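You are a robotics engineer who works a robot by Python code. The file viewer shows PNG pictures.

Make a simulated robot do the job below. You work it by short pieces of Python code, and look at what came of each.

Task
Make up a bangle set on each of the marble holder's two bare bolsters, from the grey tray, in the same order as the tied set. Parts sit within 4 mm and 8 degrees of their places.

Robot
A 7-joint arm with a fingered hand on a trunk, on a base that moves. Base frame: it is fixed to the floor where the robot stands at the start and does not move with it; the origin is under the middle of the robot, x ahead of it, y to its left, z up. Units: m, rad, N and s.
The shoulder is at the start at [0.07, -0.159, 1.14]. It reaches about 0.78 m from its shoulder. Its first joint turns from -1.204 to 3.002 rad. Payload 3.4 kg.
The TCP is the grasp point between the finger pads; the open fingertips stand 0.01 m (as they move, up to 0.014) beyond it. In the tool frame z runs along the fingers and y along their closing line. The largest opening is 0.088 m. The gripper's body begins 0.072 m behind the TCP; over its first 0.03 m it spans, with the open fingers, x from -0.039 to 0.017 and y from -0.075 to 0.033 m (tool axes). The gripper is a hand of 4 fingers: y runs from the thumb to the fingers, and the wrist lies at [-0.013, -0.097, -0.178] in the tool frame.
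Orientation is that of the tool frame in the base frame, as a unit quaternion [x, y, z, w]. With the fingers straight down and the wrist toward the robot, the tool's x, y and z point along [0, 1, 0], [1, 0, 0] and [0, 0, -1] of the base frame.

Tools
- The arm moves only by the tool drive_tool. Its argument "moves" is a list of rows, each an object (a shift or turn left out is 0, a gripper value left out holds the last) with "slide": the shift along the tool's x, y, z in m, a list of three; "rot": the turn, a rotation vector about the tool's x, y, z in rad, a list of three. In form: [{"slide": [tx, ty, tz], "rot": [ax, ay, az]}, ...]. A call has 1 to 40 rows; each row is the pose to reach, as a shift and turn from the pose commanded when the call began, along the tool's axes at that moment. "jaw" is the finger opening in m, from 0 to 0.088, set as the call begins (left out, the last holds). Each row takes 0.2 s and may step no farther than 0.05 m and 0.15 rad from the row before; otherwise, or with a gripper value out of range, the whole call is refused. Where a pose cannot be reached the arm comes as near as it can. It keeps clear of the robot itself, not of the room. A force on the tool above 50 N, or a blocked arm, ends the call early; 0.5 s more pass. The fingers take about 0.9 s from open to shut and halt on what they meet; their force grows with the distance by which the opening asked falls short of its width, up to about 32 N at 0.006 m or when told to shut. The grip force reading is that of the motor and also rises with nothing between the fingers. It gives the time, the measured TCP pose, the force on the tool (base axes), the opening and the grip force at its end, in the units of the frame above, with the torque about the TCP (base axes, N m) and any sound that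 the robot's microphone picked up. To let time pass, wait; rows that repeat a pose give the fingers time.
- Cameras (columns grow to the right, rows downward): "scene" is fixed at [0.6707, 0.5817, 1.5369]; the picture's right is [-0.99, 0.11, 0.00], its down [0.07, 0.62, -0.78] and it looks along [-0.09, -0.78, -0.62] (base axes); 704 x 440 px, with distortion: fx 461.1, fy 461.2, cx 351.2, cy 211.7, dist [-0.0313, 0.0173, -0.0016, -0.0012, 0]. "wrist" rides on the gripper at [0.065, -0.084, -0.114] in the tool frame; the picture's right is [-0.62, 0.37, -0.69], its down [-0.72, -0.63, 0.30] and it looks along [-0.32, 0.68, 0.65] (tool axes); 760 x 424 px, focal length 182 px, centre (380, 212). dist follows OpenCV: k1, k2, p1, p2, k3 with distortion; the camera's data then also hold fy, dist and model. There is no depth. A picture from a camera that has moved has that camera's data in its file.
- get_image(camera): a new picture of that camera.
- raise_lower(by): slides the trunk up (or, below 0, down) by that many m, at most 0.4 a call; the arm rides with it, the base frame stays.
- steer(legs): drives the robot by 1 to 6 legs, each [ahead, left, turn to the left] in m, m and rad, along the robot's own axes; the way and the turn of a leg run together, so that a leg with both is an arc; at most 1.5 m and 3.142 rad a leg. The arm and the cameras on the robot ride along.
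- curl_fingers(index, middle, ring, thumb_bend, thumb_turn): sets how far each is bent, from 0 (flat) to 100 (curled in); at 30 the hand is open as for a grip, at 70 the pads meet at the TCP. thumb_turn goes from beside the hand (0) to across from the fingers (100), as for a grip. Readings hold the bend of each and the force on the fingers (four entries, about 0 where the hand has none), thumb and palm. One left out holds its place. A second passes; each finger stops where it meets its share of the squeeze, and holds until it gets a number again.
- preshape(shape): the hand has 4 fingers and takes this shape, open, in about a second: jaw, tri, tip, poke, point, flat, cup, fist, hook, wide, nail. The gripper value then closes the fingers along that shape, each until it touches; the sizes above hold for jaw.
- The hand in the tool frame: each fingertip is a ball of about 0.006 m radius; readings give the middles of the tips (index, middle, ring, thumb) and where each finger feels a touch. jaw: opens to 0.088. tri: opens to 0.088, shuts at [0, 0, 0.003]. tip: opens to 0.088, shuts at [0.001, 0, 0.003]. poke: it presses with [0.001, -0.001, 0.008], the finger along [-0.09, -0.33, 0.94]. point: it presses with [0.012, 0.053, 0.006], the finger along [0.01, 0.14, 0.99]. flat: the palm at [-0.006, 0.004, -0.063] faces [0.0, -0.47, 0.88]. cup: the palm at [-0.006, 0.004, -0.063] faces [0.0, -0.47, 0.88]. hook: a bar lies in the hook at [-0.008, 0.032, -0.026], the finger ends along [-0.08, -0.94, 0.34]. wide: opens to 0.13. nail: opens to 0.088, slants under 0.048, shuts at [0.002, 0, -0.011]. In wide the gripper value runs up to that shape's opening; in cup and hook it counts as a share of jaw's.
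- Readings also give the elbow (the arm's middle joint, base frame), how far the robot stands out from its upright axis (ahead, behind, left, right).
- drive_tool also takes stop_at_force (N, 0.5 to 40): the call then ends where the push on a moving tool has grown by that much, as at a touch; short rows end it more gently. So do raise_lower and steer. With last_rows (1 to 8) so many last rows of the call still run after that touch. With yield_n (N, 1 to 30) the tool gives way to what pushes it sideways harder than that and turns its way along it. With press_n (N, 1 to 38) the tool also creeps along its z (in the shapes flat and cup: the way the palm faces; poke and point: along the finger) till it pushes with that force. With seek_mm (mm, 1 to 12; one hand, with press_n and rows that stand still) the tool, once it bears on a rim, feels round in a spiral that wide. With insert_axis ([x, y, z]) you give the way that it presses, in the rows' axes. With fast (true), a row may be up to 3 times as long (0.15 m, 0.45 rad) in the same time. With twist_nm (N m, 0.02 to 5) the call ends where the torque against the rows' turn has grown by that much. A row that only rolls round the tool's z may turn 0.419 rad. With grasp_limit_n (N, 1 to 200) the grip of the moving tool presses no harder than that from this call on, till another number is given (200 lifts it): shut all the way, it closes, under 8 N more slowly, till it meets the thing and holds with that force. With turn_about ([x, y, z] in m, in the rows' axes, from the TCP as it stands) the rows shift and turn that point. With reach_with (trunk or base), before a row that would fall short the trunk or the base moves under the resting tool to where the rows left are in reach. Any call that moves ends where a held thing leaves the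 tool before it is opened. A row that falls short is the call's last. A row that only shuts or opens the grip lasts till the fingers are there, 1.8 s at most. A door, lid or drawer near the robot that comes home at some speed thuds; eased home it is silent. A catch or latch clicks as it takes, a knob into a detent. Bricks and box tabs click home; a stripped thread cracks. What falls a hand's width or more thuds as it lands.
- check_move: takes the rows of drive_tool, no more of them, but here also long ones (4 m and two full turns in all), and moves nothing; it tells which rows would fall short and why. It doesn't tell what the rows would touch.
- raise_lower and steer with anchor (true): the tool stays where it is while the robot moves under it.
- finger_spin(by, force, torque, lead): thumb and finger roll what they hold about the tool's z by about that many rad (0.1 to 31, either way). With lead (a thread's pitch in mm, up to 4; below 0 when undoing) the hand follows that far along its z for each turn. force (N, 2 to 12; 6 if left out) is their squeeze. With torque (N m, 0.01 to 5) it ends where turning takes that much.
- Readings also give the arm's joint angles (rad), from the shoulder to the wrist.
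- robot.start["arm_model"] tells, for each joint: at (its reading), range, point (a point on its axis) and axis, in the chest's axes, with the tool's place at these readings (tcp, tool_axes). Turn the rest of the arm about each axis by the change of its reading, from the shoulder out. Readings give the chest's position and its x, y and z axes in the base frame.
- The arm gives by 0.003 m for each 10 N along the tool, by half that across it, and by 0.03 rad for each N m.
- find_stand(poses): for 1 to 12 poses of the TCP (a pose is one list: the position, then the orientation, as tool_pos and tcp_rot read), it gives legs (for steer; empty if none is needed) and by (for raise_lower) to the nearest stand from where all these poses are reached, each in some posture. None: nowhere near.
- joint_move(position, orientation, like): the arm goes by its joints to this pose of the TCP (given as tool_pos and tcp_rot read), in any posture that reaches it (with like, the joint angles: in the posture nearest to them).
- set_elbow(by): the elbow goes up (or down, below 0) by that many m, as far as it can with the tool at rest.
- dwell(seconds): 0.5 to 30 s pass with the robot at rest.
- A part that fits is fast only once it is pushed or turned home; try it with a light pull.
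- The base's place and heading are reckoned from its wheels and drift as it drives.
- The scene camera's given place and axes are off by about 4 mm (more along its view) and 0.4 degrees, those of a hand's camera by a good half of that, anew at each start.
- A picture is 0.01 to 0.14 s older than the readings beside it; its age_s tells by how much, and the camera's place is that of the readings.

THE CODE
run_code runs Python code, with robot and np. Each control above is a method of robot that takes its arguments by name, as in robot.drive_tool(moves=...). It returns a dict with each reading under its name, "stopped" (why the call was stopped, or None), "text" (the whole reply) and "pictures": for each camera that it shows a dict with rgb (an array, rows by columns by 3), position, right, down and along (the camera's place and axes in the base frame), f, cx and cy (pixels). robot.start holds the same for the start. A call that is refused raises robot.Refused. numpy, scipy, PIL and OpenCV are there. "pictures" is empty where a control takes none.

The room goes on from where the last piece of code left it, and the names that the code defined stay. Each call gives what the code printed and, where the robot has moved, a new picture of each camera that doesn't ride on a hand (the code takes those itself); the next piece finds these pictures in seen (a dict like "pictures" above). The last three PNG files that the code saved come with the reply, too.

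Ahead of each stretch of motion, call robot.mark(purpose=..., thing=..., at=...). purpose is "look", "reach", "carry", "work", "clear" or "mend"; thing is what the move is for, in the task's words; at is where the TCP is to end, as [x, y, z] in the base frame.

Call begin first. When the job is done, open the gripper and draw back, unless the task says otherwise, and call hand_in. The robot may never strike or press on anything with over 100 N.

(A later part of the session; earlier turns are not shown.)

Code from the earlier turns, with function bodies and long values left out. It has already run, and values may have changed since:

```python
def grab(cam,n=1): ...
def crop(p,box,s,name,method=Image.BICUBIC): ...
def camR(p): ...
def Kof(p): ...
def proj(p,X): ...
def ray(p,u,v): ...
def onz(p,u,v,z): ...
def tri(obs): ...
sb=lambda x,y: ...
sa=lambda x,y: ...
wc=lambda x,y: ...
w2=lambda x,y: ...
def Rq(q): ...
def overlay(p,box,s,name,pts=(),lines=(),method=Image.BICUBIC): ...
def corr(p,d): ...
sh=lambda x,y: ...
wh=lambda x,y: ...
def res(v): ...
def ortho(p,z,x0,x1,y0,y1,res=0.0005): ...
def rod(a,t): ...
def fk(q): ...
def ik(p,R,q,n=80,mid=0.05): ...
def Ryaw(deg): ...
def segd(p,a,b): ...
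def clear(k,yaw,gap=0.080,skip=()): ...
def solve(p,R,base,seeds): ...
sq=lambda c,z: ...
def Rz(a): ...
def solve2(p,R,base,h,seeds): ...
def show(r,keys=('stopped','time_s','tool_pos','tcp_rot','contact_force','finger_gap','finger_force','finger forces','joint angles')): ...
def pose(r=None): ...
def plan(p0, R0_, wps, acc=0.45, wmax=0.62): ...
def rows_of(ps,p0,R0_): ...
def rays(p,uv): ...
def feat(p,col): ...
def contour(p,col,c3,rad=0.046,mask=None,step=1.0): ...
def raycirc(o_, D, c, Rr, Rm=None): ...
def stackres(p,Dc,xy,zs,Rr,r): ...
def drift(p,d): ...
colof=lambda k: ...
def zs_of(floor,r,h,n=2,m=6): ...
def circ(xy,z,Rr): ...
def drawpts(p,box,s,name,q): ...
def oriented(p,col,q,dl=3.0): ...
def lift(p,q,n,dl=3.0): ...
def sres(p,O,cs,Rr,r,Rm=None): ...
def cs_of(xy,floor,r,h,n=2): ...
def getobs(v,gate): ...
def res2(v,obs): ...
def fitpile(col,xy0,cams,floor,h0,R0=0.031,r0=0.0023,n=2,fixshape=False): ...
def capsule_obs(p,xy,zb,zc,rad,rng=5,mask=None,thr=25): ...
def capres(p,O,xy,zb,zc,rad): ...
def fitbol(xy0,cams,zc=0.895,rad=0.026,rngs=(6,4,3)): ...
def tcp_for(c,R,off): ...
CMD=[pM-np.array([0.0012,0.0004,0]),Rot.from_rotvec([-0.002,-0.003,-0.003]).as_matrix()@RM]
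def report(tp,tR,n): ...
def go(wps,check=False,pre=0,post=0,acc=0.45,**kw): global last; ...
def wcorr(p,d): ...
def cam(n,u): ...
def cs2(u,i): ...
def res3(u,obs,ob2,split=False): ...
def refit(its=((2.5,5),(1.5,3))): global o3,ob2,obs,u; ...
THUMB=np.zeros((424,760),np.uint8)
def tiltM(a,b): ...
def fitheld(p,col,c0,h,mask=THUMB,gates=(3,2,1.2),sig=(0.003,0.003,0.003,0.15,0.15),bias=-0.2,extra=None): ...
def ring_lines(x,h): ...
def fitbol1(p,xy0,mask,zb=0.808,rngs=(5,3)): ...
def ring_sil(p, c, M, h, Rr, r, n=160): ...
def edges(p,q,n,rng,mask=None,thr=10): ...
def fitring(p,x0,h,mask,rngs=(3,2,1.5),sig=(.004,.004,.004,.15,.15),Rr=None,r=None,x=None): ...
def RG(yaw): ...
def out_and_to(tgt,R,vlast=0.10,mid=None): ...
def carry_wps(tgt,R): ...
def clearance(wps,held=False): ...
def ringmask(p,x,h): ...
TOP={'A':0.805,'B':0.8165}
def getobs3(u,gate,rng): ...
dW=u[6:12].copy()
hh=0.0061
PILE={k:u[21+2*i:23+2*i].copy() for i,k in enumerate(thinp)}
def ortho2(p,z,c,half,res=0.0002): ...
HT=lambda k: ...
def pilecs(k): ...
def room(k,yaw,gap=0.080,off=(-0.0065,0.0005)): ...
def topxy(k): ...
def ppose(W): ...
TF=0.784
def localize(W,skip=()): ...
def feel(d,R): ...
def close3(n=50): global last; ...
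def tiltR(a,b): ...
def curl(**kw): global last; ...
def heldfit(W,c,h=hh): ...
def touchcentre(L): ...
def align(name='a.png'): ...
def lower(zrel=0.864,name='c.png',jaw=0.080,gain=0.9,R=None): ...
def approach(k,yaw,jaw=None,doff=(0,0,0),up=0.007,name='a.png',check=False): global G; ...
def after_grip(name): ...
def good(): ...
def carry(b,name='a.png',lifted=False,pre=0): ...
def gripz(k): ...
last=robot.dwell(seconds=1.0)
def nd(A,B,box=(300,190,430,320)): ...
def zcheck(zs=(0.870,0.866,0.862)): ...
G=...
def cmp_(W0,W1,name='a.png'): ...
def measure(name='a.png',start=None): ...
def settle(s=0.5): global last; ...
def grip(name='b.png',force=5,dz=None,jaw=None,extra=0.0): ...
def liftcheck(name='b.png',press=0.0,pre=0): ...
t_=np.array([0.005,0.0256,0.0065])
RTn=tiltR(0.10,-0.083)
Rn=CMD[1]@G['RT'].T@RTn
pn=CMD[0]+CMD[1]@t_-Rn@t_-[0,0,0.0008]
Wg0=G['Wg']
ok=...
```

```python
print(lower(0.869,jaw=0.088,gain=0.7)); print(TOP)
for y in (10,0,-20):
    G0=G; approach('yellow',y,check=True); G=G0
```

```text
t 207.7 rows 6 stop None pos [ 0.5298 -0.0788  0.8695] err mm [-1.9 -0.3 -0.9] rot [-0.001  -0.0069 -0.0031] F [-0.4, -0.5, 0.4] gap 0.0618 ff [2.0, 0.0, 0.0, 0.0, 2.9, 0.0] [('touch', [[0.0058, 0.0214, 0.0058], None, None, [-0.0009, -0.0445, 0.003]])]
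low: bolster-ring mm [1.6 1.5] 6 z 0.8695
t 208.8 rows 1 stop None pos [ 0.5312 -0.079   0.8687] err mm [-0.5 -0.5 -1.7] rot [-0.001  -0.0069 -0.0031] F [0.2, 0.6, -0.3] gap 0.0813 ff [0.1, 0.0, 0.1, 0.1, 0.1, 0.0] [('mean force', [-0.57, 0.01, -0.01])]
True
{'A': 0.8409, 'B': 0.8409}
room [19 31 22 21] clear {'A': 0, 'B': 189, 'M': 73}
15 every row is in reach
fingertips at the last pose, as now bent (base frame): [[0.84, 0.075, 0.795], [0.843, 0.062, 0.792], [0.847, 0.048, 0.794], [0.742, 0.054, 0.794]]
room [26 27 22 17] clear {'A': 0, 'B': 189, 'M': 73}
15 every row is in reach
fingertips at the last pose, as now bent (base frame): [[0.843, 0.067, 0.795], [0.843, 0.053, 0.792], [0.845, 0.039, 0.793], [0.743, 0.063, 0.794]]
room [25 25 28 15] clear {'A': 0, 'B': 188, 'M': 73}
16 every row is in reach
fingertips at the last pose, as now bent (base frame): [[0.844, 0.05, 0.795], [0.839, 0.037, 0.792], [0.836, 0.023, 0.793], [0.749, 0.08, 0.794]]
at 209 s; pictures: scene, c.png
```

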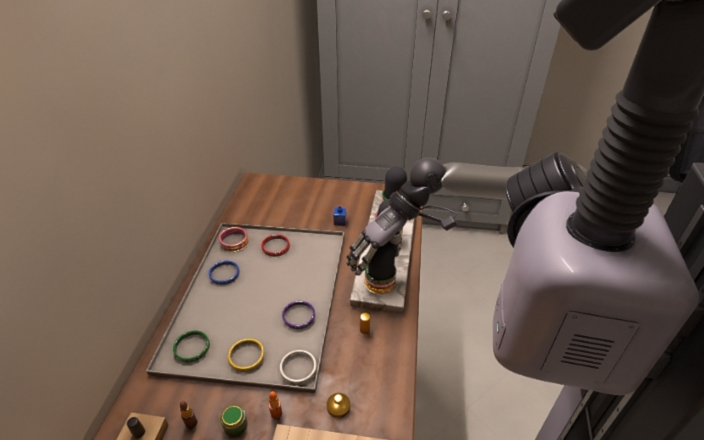

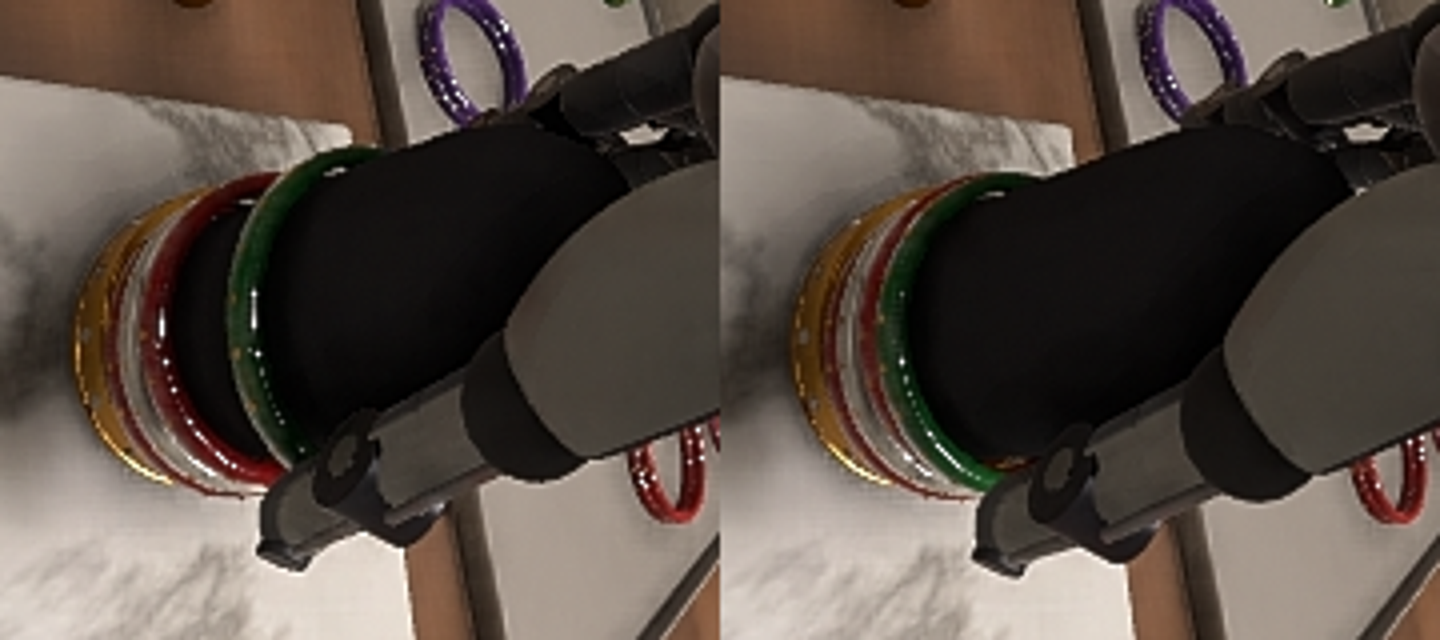

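```python
approach('yellow',10)
```

```text
room [19 31 22 21] clear {'A': 0, 'B': 189, 'M': 73}
t 213.2 rows 14 stop None pos [0.7917 0.0612 0.8016] err mm [-1.4 -1.5 -2.1] rot [ 0.0015 -0.0026 -0.0031] F [0.5, -0.1, 0.2] gap 0.0821 ff [0.0, 0.0, 0.1, 0.1, 0.1, 0.1] []
true [0.7915 0.0617 0.8024] true-cmd [-1.6 -0.9 -1.3] true-reading [-0.2  0.5  0.8] {'blue': 90, 'purple': 45, 'yellow': 117} | ring-map mm [-0.5  0.4] 0.19 0.87 | move mm [ 2.2  1.4 -4.7]
at 213 s; pictures: scene, a.png
```

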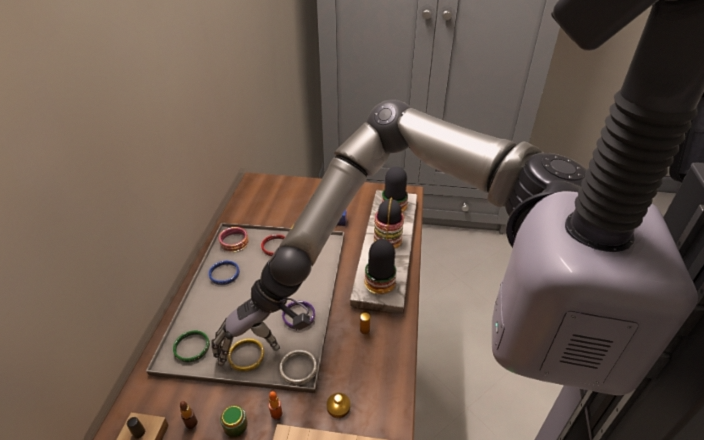

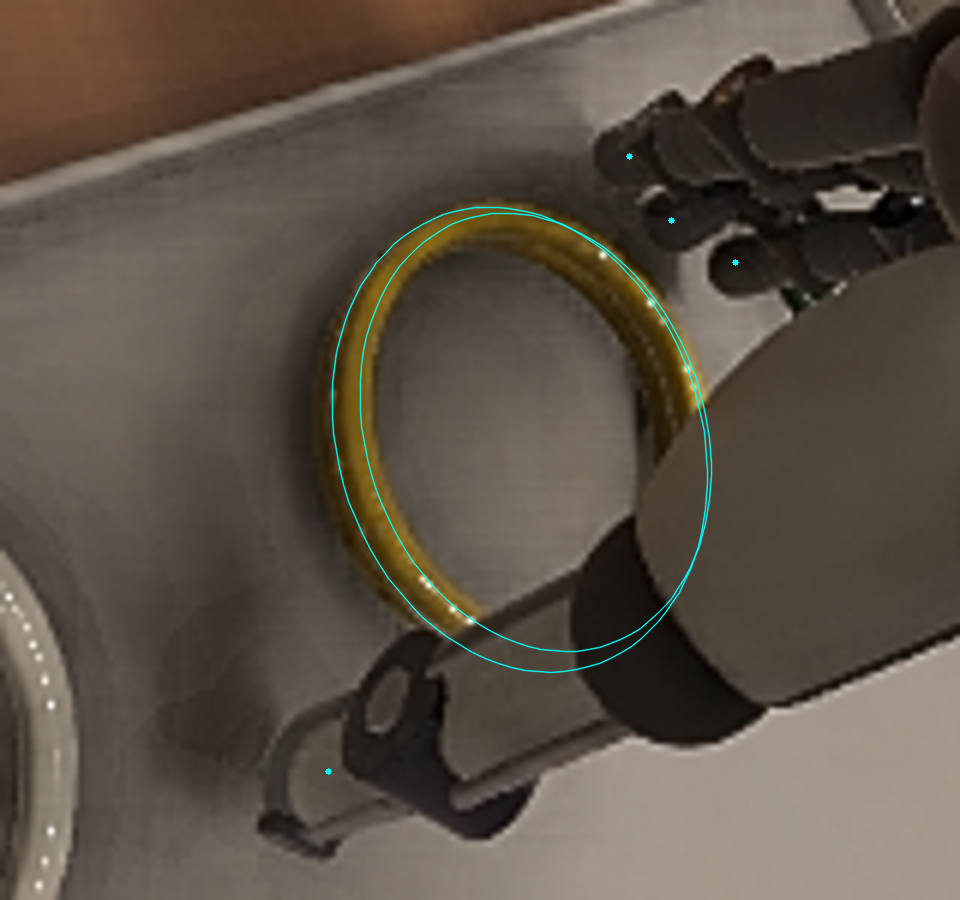

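```python
grip(jaw=0.080,extra=-0.002,dz=-0.0005)
```

```text
t 214.0 rows 2 stop None pos [0.7962 0.0638 0.7964] err mm [-1.1 -0.6 -2.1] rot [ 0.0015 -0.0026 -0.0031] F [0.0, -0.9, 0.4] gap 0.0789 ff [0.0, 0.1, 0.1, 0.1, 0.0, 0.0] []
t 215.5 rows 1 stop None pos [0.7962 0.0638 0.7964] err mm [-1.1 -0.6 -2.1] rot [ 0.0015 -0.0026 -0.0031] F [-0.1, -0.2, 0.4] gap 0.0588 ff [2.9, 1.4, 0.8, 0.0, 5.1, 0.0] [('mean force', [-0.05, -0.11, 0.09]), ('touch', [[0.0041, 0.031, 0.0034], [-0.009, 0.0327, 0.0029], [-0.0231, 0.0309, 0.0006], [-0.0016, -0.032, 0.0015]])]
[[0.0054, 0.034, 0.0031], [-0.0092, 0.038, 0.0031], [-0.0228, 0.0356, 0.0001], [-0.0006, -0.0369, 0.0014]] 4.9
true [0.7965 0.0621 0.7974] tip centres above floor mm [11.3 10.  11.8 11.3] contact below centre mm [0.5, -0.1, 0.6, 0.1] ring in tool [-0.0086 -0.0001  0.0016]
at 216 s; pictures: scene, b.png
```

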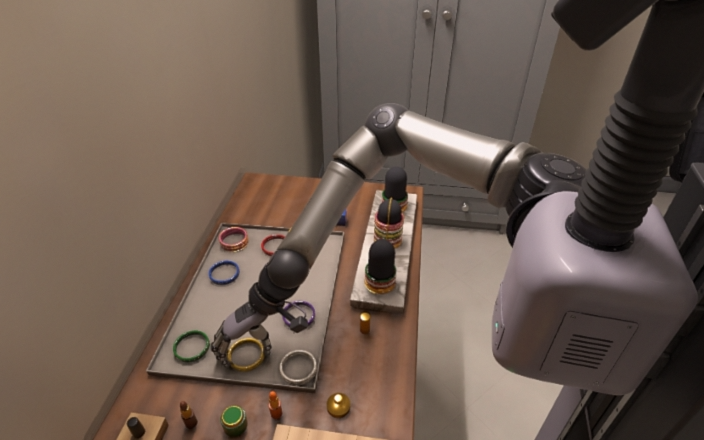

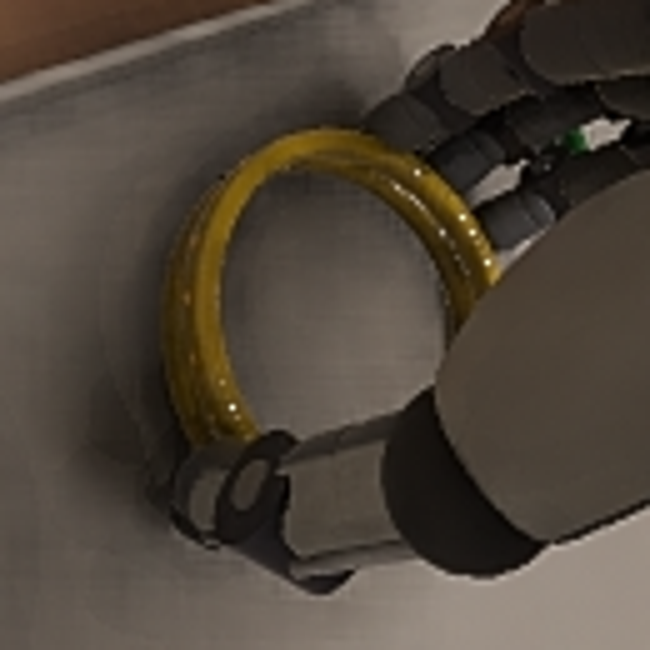

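```python
G['c']=np.array([-0.008,-0.0005,0.0025])
ok=carry('A')
if ok: zcheck()
```

```text
clear {'A': 4, 'B': 200, 'M': 74}
t 219.4 rows 13 stop None pos [ 0.5151 -0.0762  0.9209] err mm [-1.1 -1.4 -1.3] rot [-0.0015 -0.0005 -0.0011] F [0.0, 0.0, 0.1] gap 0.0584 ff [2.7, 1.3, 1.1, 0.0, 4.9, 0.0] [('touch', [[0.0031, 0.03, 0.0029], [-0.0076, 0.034, 0.0028], [-0.0235, 0.0311, 0.0017], [-0.0012, -0.0323, 0.0018]])]
ring tool [-0.0082 -0.0019  0.0007] tilt [0.03 0.02] touch c [-0.0101  0.0003] fit 0.2 0.89 | bolster [ 0.5199 -0.0814  0.8919] 21 | bolster-ring mm [3.1 2.4] bias [-1.5 -0.6 -1.4]
0.87 {'A': 6, 'B': 174, 'M': 72}
0.866 {'A': 3, 'B': 172, 'M': 69}
0.862 {'A': 1, 'B': 170, 'M': 66}
at 219 s; pictures: scene, a.png
```

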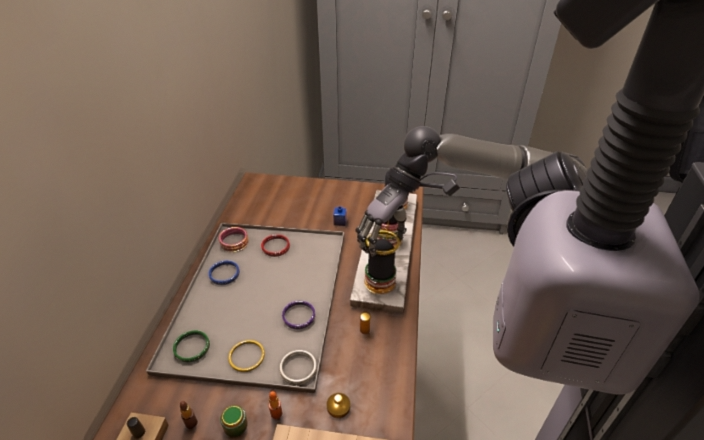

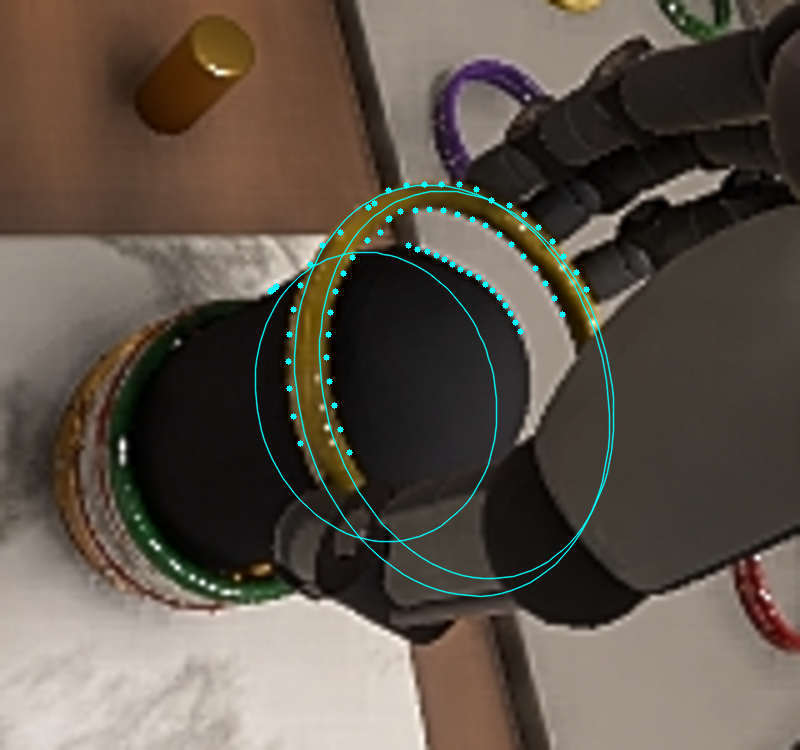

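```python
print(lower(0.862,jaw=0.081,gain=0.75)); print(TOP)
RT_LOW=tiltR(0.10,-0.070); OFF_LOW=np.array([0.0033,-0.0050,0.0043])
for y in (0,-10,-25):
    G0=G; approach('yellow',y,check=True); G=G0
```

```text
t 221.3 rows 6 stop None pos [ 0.5179 -0.0737  0.8624] err mm [-0.6 -0.7 -1. ] rot [-0.0015 -0.0005 -0.0011] F [-1.1, -0.1, -0.3] gap 0.0584 ff [2.5, 1.2, 0.7, 0.1, 5.3, 0.1] [('touch', [[0.003, 0.0305, 0.0043], [-0.0082, 0.0345, 0.003], [-0.0226, 0.0309, 0.0004], [-0.0005, -0.0317, 0.0021]])]
low: bolster-ring mm [-0.1 -0.5] 0 z 0.8625
t 222.4 rows 1 stop None pos [ 0.5184 -0.0737  0.8622] err mm [-0.1 -0.7 -1.2] rot [-0.0008 -0.0032 -0.0013] F [0.9, -0.7, -0.6] gap 0.0811 ff [0.0, 0.1, 0.0, 0.0, 0.1, 0.1] [('mean force', [-0.45, -0.13, 0.26])]
True
{'A': 0.847, 'B': 0.8409}
room [24 18 14 27] clear {'A': 9, 'B': 176, 'M': 73}
16 every row is in reach
fingertips at the last pose, as now bent (base frame): [[0.846, 0.057, 0.793], [0.847, 0.043, 0.796], [0.846, 0.029, 0.8], [0.752, 0.051, 0.789]]
room [20 18 20 23] clear {'A': 9, 'B': 176, 'M': 73}
16 every row is in reach
fingertips at the last pose, as now bent (base frame): [[0.846, 0.048, 0.793], [0.844, 0.034, 0.796], [0.841, 0.021, 0.8], [0.752, 0.058, 0.789]]
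room [19 24 31 20] clear {'A': 9, 'B': 176, 'M': 73}
17 every row is in reach
fingertips at the last pose, as now bent (base frame): [[0.842, 0.035, 0.793], [0.837, 0.022, 0.796], [0.83, 0.01, 0.8], [0.755, 0.069, 0.789]]
at 222 s; pictures: scene, c.png
```

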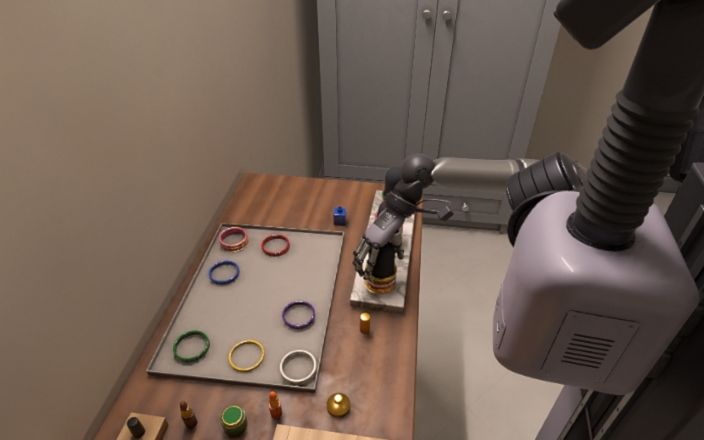

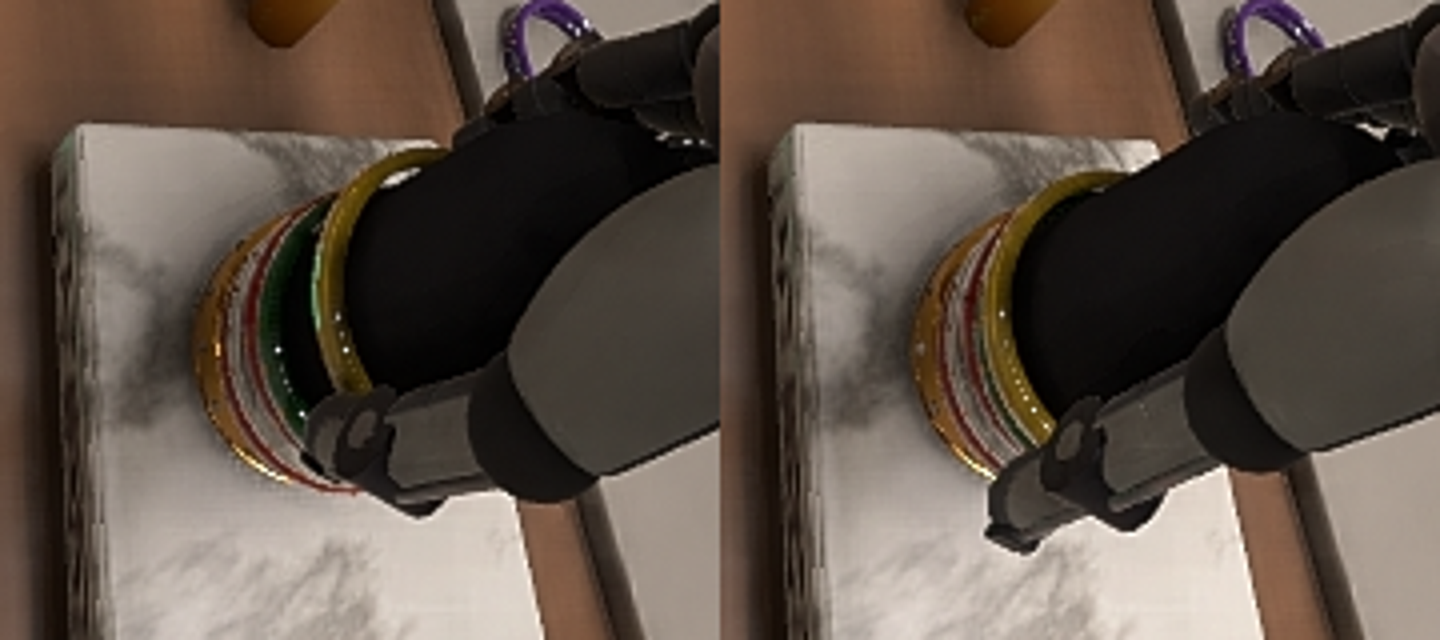

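```python
BIAS=np.array([-0.0005,-0.0005,-0.0003])
approach('yellow',0); print(last['fingertips'],last['bend'])
```

```text
room [24 18 14 27] clear {'A': 9, 'B': 176, 'M': 73}
t 226.9 rows 15 stop None pos [0.8009 0.0514 0.8036] err mm [-1.1 -2.  -0.2] rot [-0.001  -0.0026 -0.0013] F [0.4, 0.6, -0.3] gap 0.081 ff [0.1, 0.0, 0.1, 0.1, 0.0, 0.1] []
true [0.8005 0.0526 0.8036] true-cmd [-1.5 -0.8 -0.2] true-reading [-0.4  1.2  0. ] {'red1': 33, 'blue': 111, 'purple': 62, 'green2': 14} | ring-map mm [-0.9 -0.1] 0.16 0.83 | move mm [ 0.   0.1 -7.1]
[[0.0056, 0.0454, 0.0017], [-0.0088, 0.0468, 0.0029], [-0.0228, 0.0468, -0.0002], [0.0, -0.0477, 0.0013]] [33.0, 33.0, 33.0, 33.0, 98.0]
at 227 s; pictures: scene, a.png
```

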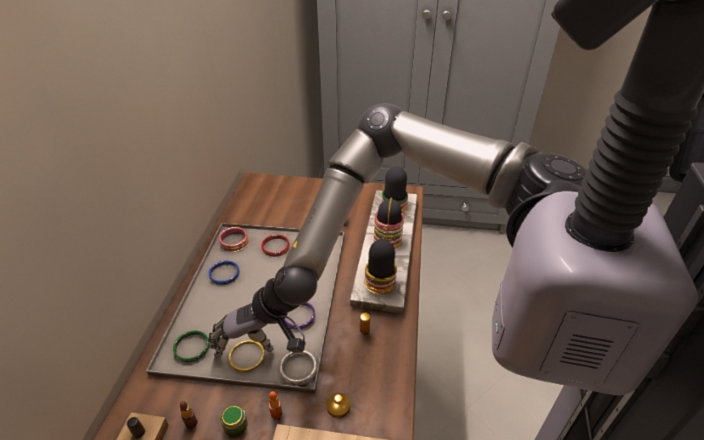

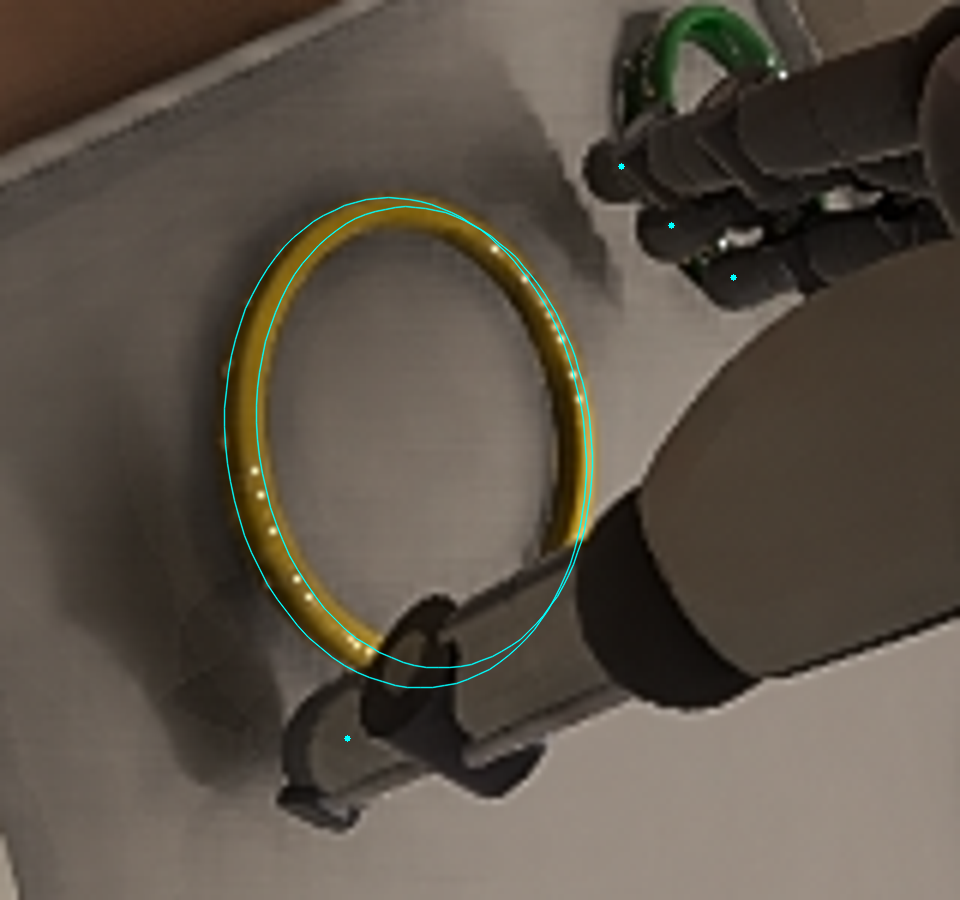

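```python
grip(dz=-0.0003)
```

```text
t 227.8 rows 2 stop None pos [0.8015 0.0532 0.7949] err mm [-0.5 -0.3 -1.5] rot [-0.001  -0.0026 -0.0013] F [0.0, 0.1, -0.5] gap 0.081 ff [0.0, 0.1, 0.0, 0.0, 0.1, 0.0] []
[[0.0056, 0.0454, 0.0017], [-0.0088, 0.0468, 0.0029], [-0.0228, 0.0468, -0.0002], [0.0, -0.0477, 0.0013]]
t 229.3 rows 0 stop None pos [0.8012 0.053  0.7948] err mm [-0.8 -0.5 -1.6] rot [-0.0024 -0.0012 -0.0014] F [0.0, 0.5, 0.9] gap 0.0655 ff [0.1, 0.1, 0.0, 0.0, 0.2, 0.0] [('mean force', [0.02, -0.06, 0.23]), ('touch', [None, None, None, [-0.0002, -0.0468, 0.0086]])]
bend [42.0, 33.0, 33.0, 34.0, 98.0] tips [[0.0064, 0.0332, 0.0061], [-0.0088, 0.0468, 0.0029], [-0.0228, 0.0468, -0.0002], [-0.0003, -0.0474, 0.0018]] motor 0.2
settled 229.9 [0.0, 0.0, 0.1, 0.0, 0.3, 0.0] [None, None, None, [-0.0003, -0.0477, 0.008]] [0.006, 0.0343, 0.006] [-0.0003, -0.0474, 0.0018]
[[0.006, 0.0343, 0.006], [-0.0088, 0.0468, 0.0029], [-0.0228, 0.0468, -0.0002], [-0.0003, -0.0474, 0.0018]] 0.1
at 230 s; pictures: scene, b.png
```

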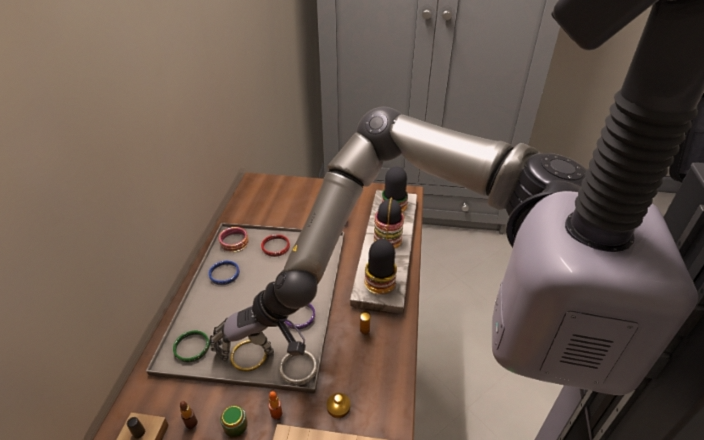

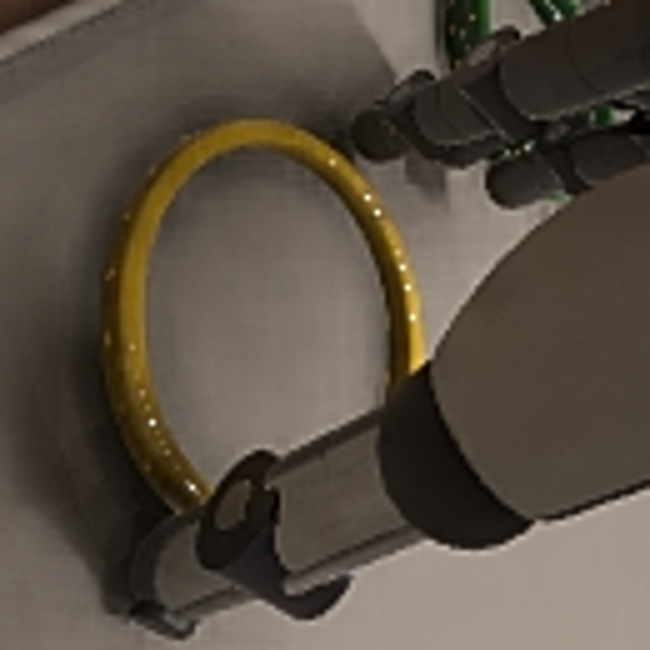

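```python
robot.mark(purpose='reach',thing='yellow bangle on the grey tray',at=[float(a) for a in pose()[0]])
curl(index=56)
if touchcentre(last) is not None: after_grip('b.png')
else: crop(grab('wrist',3),(300,190,430,320),5,'b.png')
```

```text
t 231.3 rows 0 stop None pos [0.8012 0.053  0.7948] err mm [-0.8 -0.5 -1.6] rot [-0.0024 -0.0012 -0.0014] F [0.0, 0.2, 0.5] gap 0.0701 ff [0.0, 0.0, 0.0, 0.0, 0.3, 0.0] [('mean force', [-0.11, -0.11, 0.3]), ('touch', [None, None, None, [-0.0004, -0.0474, 0.008]])]
bend [38.0, 33.0, 33.0, 34.0, 98.0] tips [[0.0056, 0.0377, 0.0064], [-0.0088, 0.0468, 0.0029], [-0.0228, 0.0468, -0.0002], [-0.0003, -0.0474, 0.0018]] motor 0.2
at 231 s; pictures: scene, b.png
```

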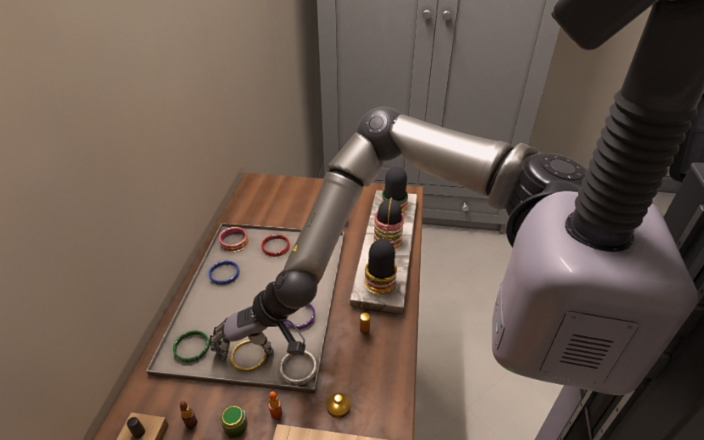

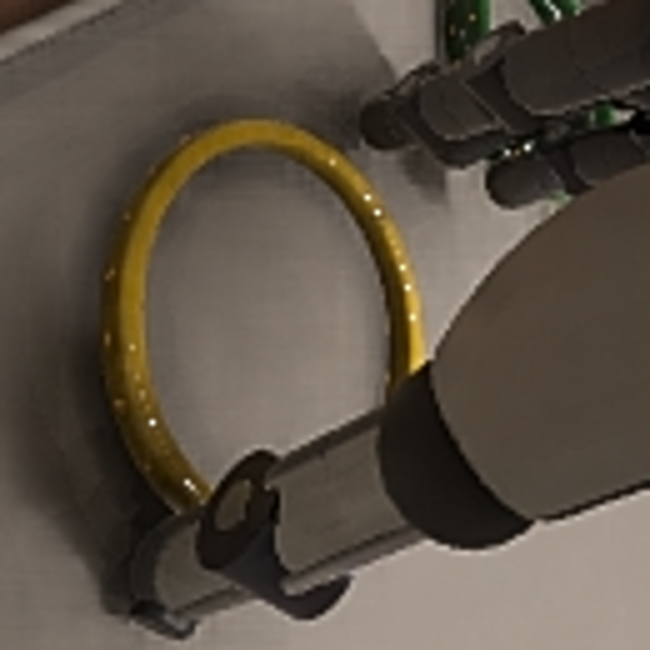

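```python
robot.mark(purpose='mend',thing='yellow bangle on the grey tray',at=[float(a) for a in pose()[0]])
go([(CMD[0]+[0,0,0.0012],CMD[1],0.02,0)],grasp_limit_n=30)
curl(index=52)
if touchcentre(last) is not None: after_grip('b.png')
else: crop(grab('wrist',3),(300,190,430,320),5,'b.png')
```

```text
t 232.2 rows 1 stop None pos [0.8018 0.0531 0.7951] err mm [-0.2 -0.4 -2.5] rot [-0.0022 -0.004  -0.0027] F [1.1, 0.7, 0.0] gap 0.0601 ff [1.4, 0.1, 0.0, 0.0, 1.6, 0.0] [('touch', [[0.0049, 0.0224, 0.0074], None, None, [-0.0001, -0.0436, 0.0032]])]
t 233.7 rows 0 stop None pos [0.8016 0.0539 0.7971] err mm [-0.4  0.4 -0.5] rot [-0.0008 -0.0054 -0.0026] F [0.5, 0.7, 1.4] gap 0.0581 ff [2.2, 0.1, 0.0, 0.0, 0.6, 0.1] [('mean force', [0.27, 0.14, 0.58]), ('touch', [[0.0054, 0.023, 0.0081], None, None, [0.0004, -0.0422, 0.0031]])]
bend [52.0, 33.0, 33.0, 34.0, 97.0] tips [[0.0047, 0.0253, 0.0034], [-0.0088, 0.0468, 0.0029], [-0.0228, 0.0468, -0.0002], [-0.0005, -0.0484, 0.0018]] motor 1.2
true [0.8017 0.0531 0.7974] tip centres above floor mm [11.5 14.9 19.4  8.1] contact below centre mm [4.9, None, None, 0.9] ring in tool [ 0.0034 -0.01    0.0076]
at 234 s; pictures: scene, b.png
```

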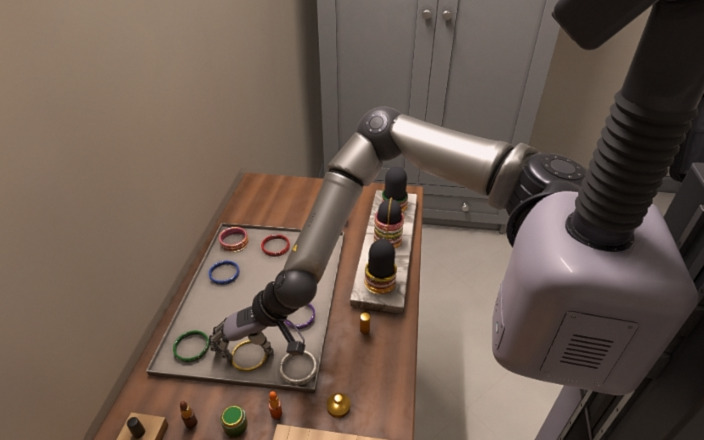

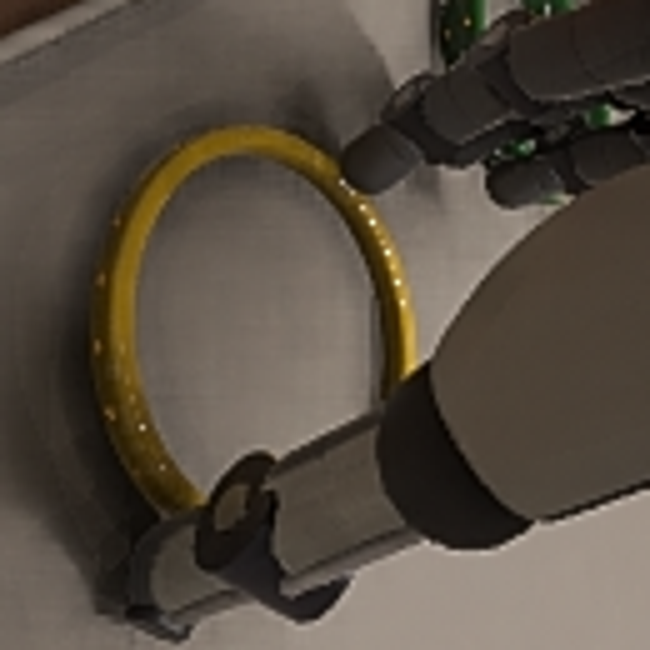

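```python
go([(CMD[0]+[0,0,-0.0009],CMD[1],0.02,0)],pre=1,jaw=0.081); print(last['fingertips'],last['bend'])
measure(start=PILE['yellow']+[-0.004,0])
dn=ppose(G['W'])[1].T@[0,0,-1.]; print(dn,((G['Pt'][2]-np.array(last['fingertips'])@dn-TF)*1000).round(1))
```

```text
t 234.7 rows 2 stop None pos [0.8002 0.0537 0.7958] err mm [-1.8  0.2 -0.9] rot [-0.0008 -0.0026 -0.0027] F [0.1, 0.7, -0.7] gap 0.0853 ff [0.1, 0.1, 0.1, 0.0, 0.1, 0.0] []
[[0.0051, 0.0437, 0.0042], [-0.0091, 0.0491, 0.0032], [-0.0236, 0.0489, 0.0], [-0.0004, -0.0508, 0.001]] [35.0, 31.0, 31.0, 30.0, 97.0]
true [0.8011 0.0534 0.7964] true-cmd [-0.9 -0.1 -0.3] true-reading [ 0.9 -0.3  0.6] {'red1': 29, 'blue': 103, 'purple': 49, 'green2': 14} | ring-map mm [-5.7 -0.1] 0.15 0.87 | move mm [-5.3 -0.6  0.1]
[ 0.1    -0.0702  0.9925] [10.8 13.6 18.2  7.9]
at 235 s; pictures: scene, a.png
```

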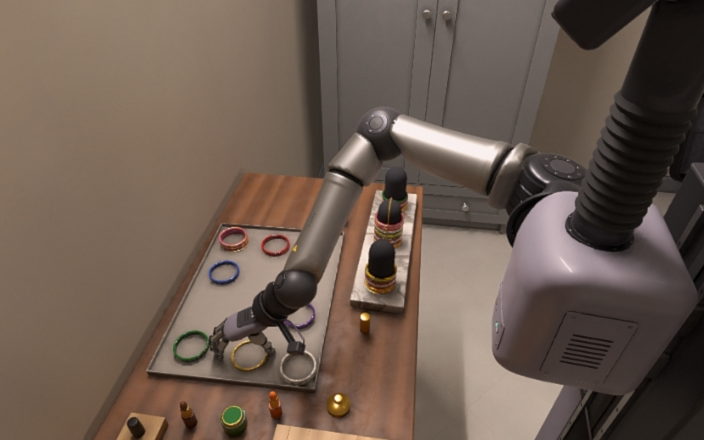

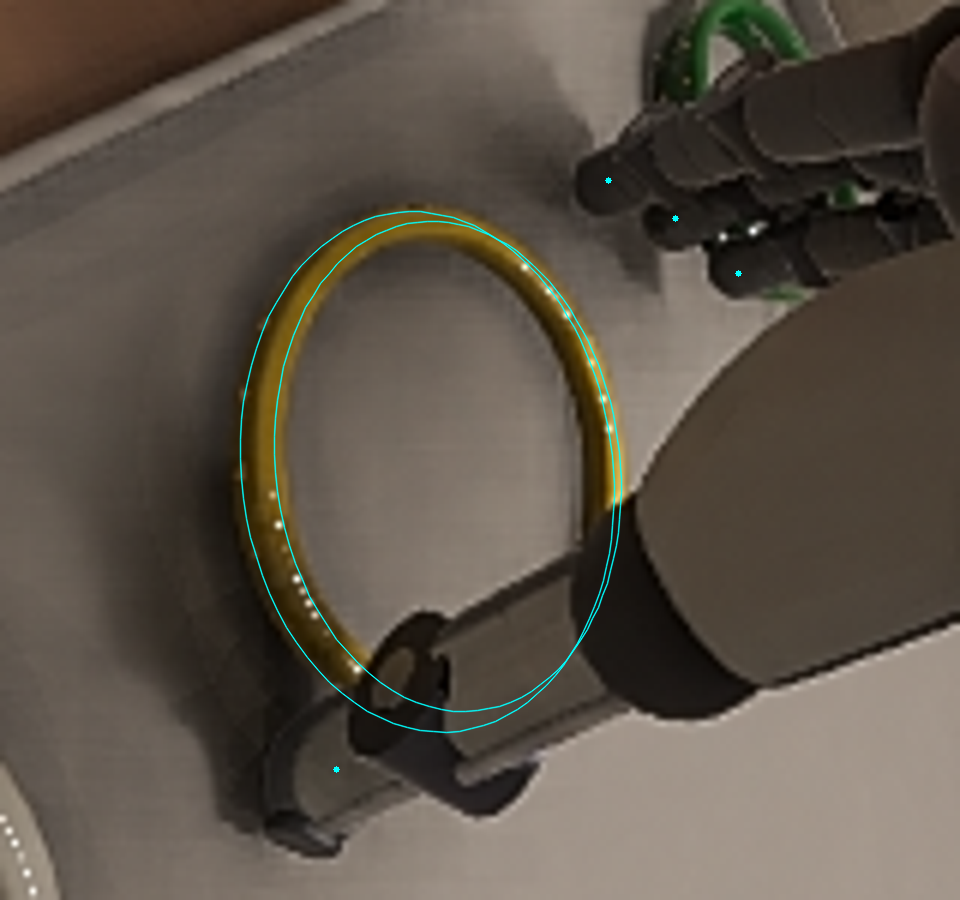

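```python
go([(CMD[0]+[-0.001,-0.0004,-0.0009],CMD[1],0.02,0)]); print(last['fingertips'],last['bend'])
measure(start=PILE['yellow']+[-0.004,0])
dn=ppose(G['W'])[1].T@[0,0,-1.]; print(dn,((G['Pt'][2]-np.array(last['fingertips'])@dn-TF)*1000).round(1))
if max(last['finger forces'])<0.9 and G['Pt'][2]<0.7963:
    curl(index=55)
    if touchcentre(last) is not None: after_grip('b.png')
    else: crop(grab('wrist',3),(300,190,430,320),5,'b.png')
```

```text
t 235.3 rows 1 stop None pos [0.7999 0.0532 0.7956] err mm [-1.1  0.1 -0.2] rot [ 0.0005 -0.004  -0.0012] F [0.1, 0.9, 0.8] gap 0.0835 ff [0.0, 0.0, 0.0, 0.0, 0.3, 0.0] [('touch', [None, None, None, [0.0015, -0.0481, 0.0086]])]
[[0.005, 0.047, 0.003], [-0.0084, 0.0454, 0.0031], [-0.023, 0.0472, -0.0004], [-0.0001, -0.0487, 0.002]] [32.0, 33.0, 33.0, 10.0, 98.0]
true [0.801  0.0528 0.7962] true-cmd [ 0.1 -0.3  0.3] true-reading [ 1.1 -0.4  0.6] {'red1': 25, 'blue': 107, 'purple': 52, 'green2': 14} | ring-map mm [-4.2 -0. ] 0.11 0.92 | move mm [-3.8  0.   0.4]
[ 0.101  -0.0724  0.9922] [12.1 13.2 18.3  6.7]
t 236.7 rows 0 stop None pos [0.7999 0.0528 0.7948] err mm [-1.1 -0.3 -1. ] rot [-0.0024 -0.0012 -0.0014] F [0.1, 0.7, 0.6] gap 0.0632 ff [0.1, 0.0, 0.0, 0.0, 0.5, 0.0] [('mean force', [-0.04, 0.01, 0.34]), ('touch', [None, None, None, [0.0009, -0.0472, 0.0068]])]
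bend [46.0, 33.0, 33.0, 35.0, 98.0] tips [[0.0051, 0.0297, 0.0046], [-0.0084, 0.0454, 0.0031], [-0.023, 0.0472, -0.0004], [-0.0001, -0.0487, 0.002]] motor 0.5
at 237 s; pictures: scene, a.png, b.png
```

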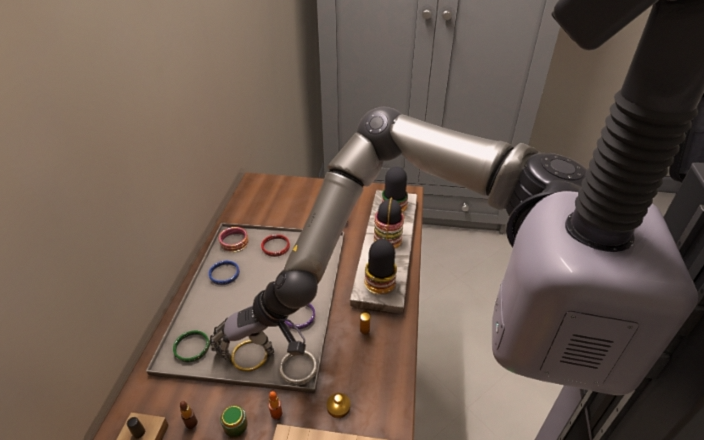

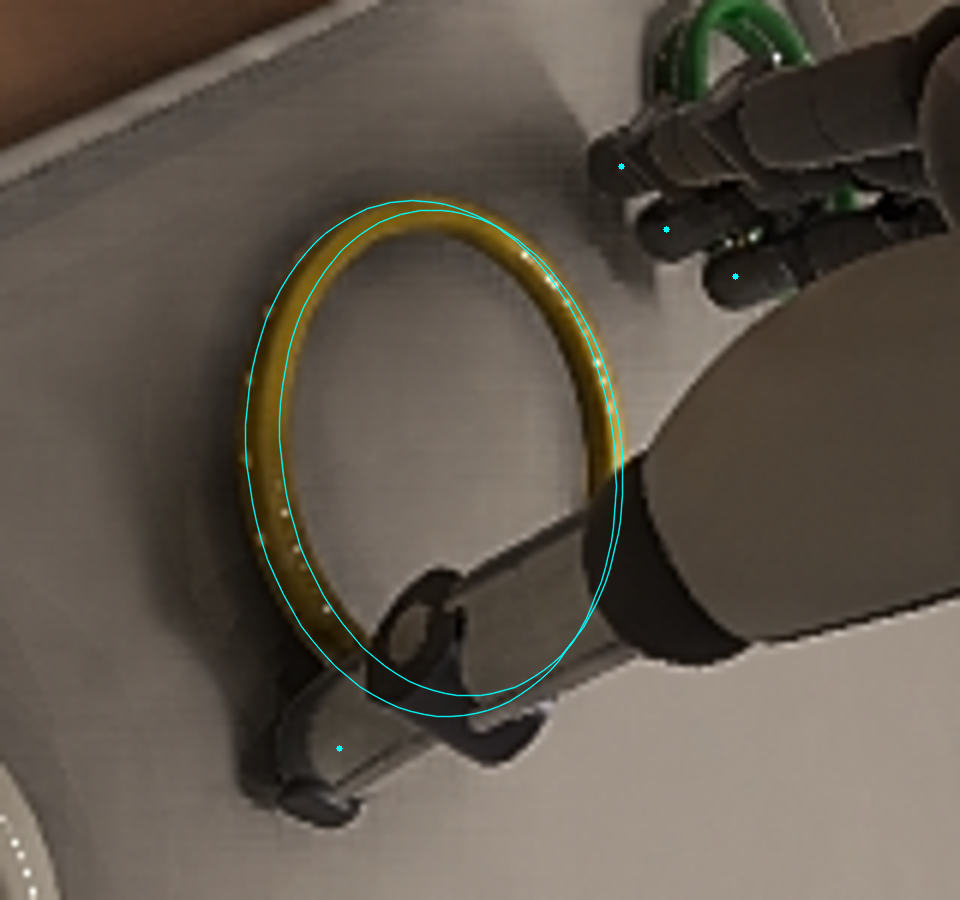

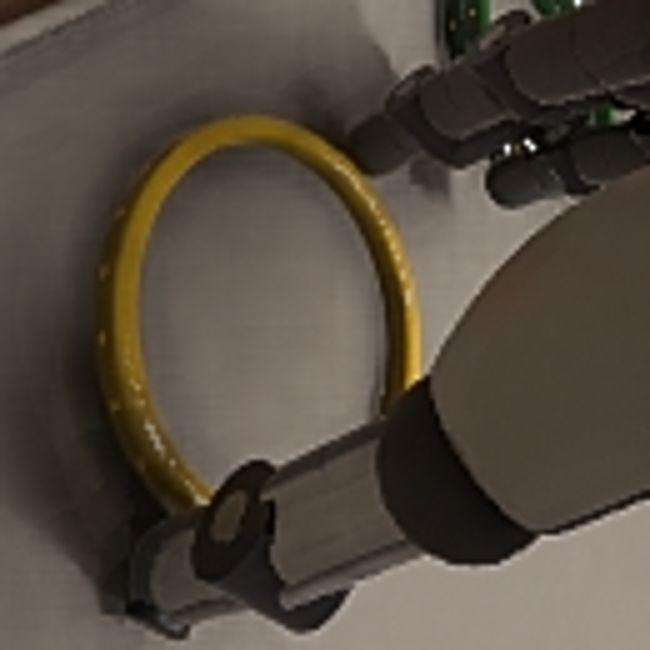

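```python
go([],pre=2); print(last['fingertips'],last['bend'],last['finger_force'])
if touchcentre(last) is not None: after_grip('b.png')
else: crop(grab('wrist',3),(300,190,430,320),5,'b.png')
```

```text
t 237.5 rows 2 stop None pos [0.8    0.0528 0.7946] err mm [-1.  -0.3 -1.2] rot [-0.0024 -0.0012 -0.0014] F [0.3, -0.5, -0.3] gap 0.0595 ff [3.9, 0.0, 0.0, 0.0, 3.9, 0.0] [('mean force', [0.05, 0.12, 0.38]), ('touch', [[0.0037, 0.0181, 0.0035], None, None, [-0.0002, -0.049, 0.0021]])]
[[0.004, 0.0222, 0.0033], [-0.0084, 0.0454, 0.0031], [-0.023, 0.0472, -0.0004], [0.0005, -0.0528, 0.0003]] [56.0, 33.0, 33.0, 35.0, 98.0] 4.2
true [0.8007 0.0523 0.7957] tip centres above floor mm [ 9.6 12.7 17.8  7.6] contact below centre mm [0.5, None, None, 1.4] ring in tool [ 0.0027 -0.0157  0.0055]
at 238 s; pictures: scene, b.png
```

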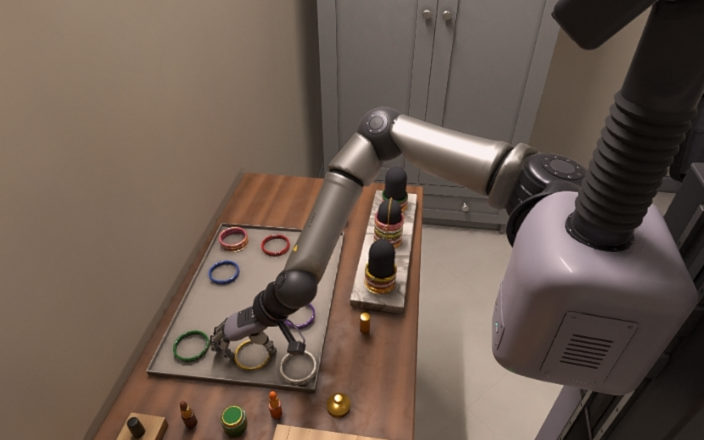

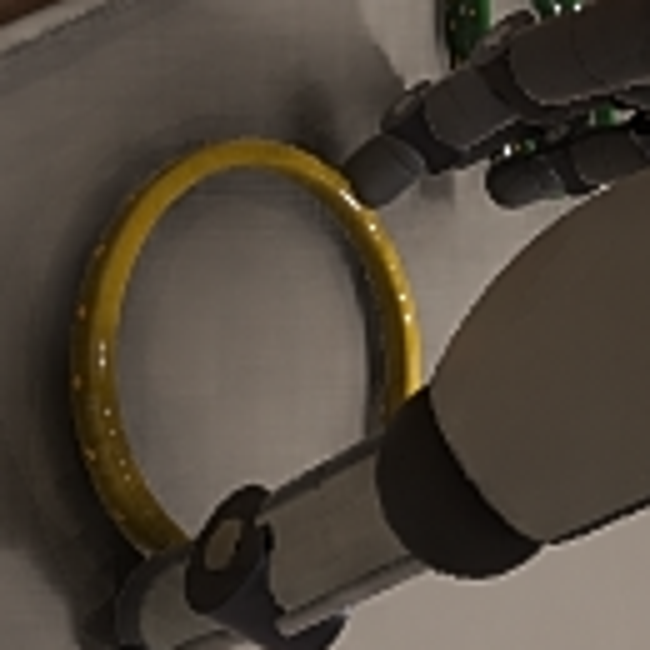

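```python
W=G['Wg']; tp=np.array(last['fingertips']); tc=touchcentre(last)
hf=heldfit(W,[tc[0]+.0005,tc[1]-.0005,G['c'][2]]); Rm=ppose(W)[1]; n=Rm.T@tiltM(*hf[1])[:,2]
print(hf,n,[round(float(1000*((f-hf[0]-[-0.0009,0.0018,0.0018])@n-hh/2)),1) for f in tp[[0,3]]])
p=corr(W,dW); P,Rm=ppose(W)
x,Q,med,fr=fitring(p,np.r_[P+Rm@G['c'],0,0],hh,THUMB,rngs=(4,2.5,1.5),sig=(.01,.01,.01,.1,.1)); print((Rm.T@(x[:3]-P)*1000).round(1),x.round(4),round(med,2),round(fr,2))
overlay(p,(300,190,430,330),7,'a.png',lines=ring_lines(x,hh),pts=[tp@Rm.T+P,np.array([t for t in last['touch'] if t])@Rm.T+P])
```

```text
(array([ 0.0034, -0.0146,  0.008 ]), array([ 0.102, -0.061]), 0.23, 0.79) [-0.2017  0.0105 -0.9794] [3.4, 6.2]
[  3.4 -14.6   7.9] [ 0.787   0.0563  0.7851  0.1025 -0.0619] 0.24 0.79
at 238 s; pictures: a.png
```

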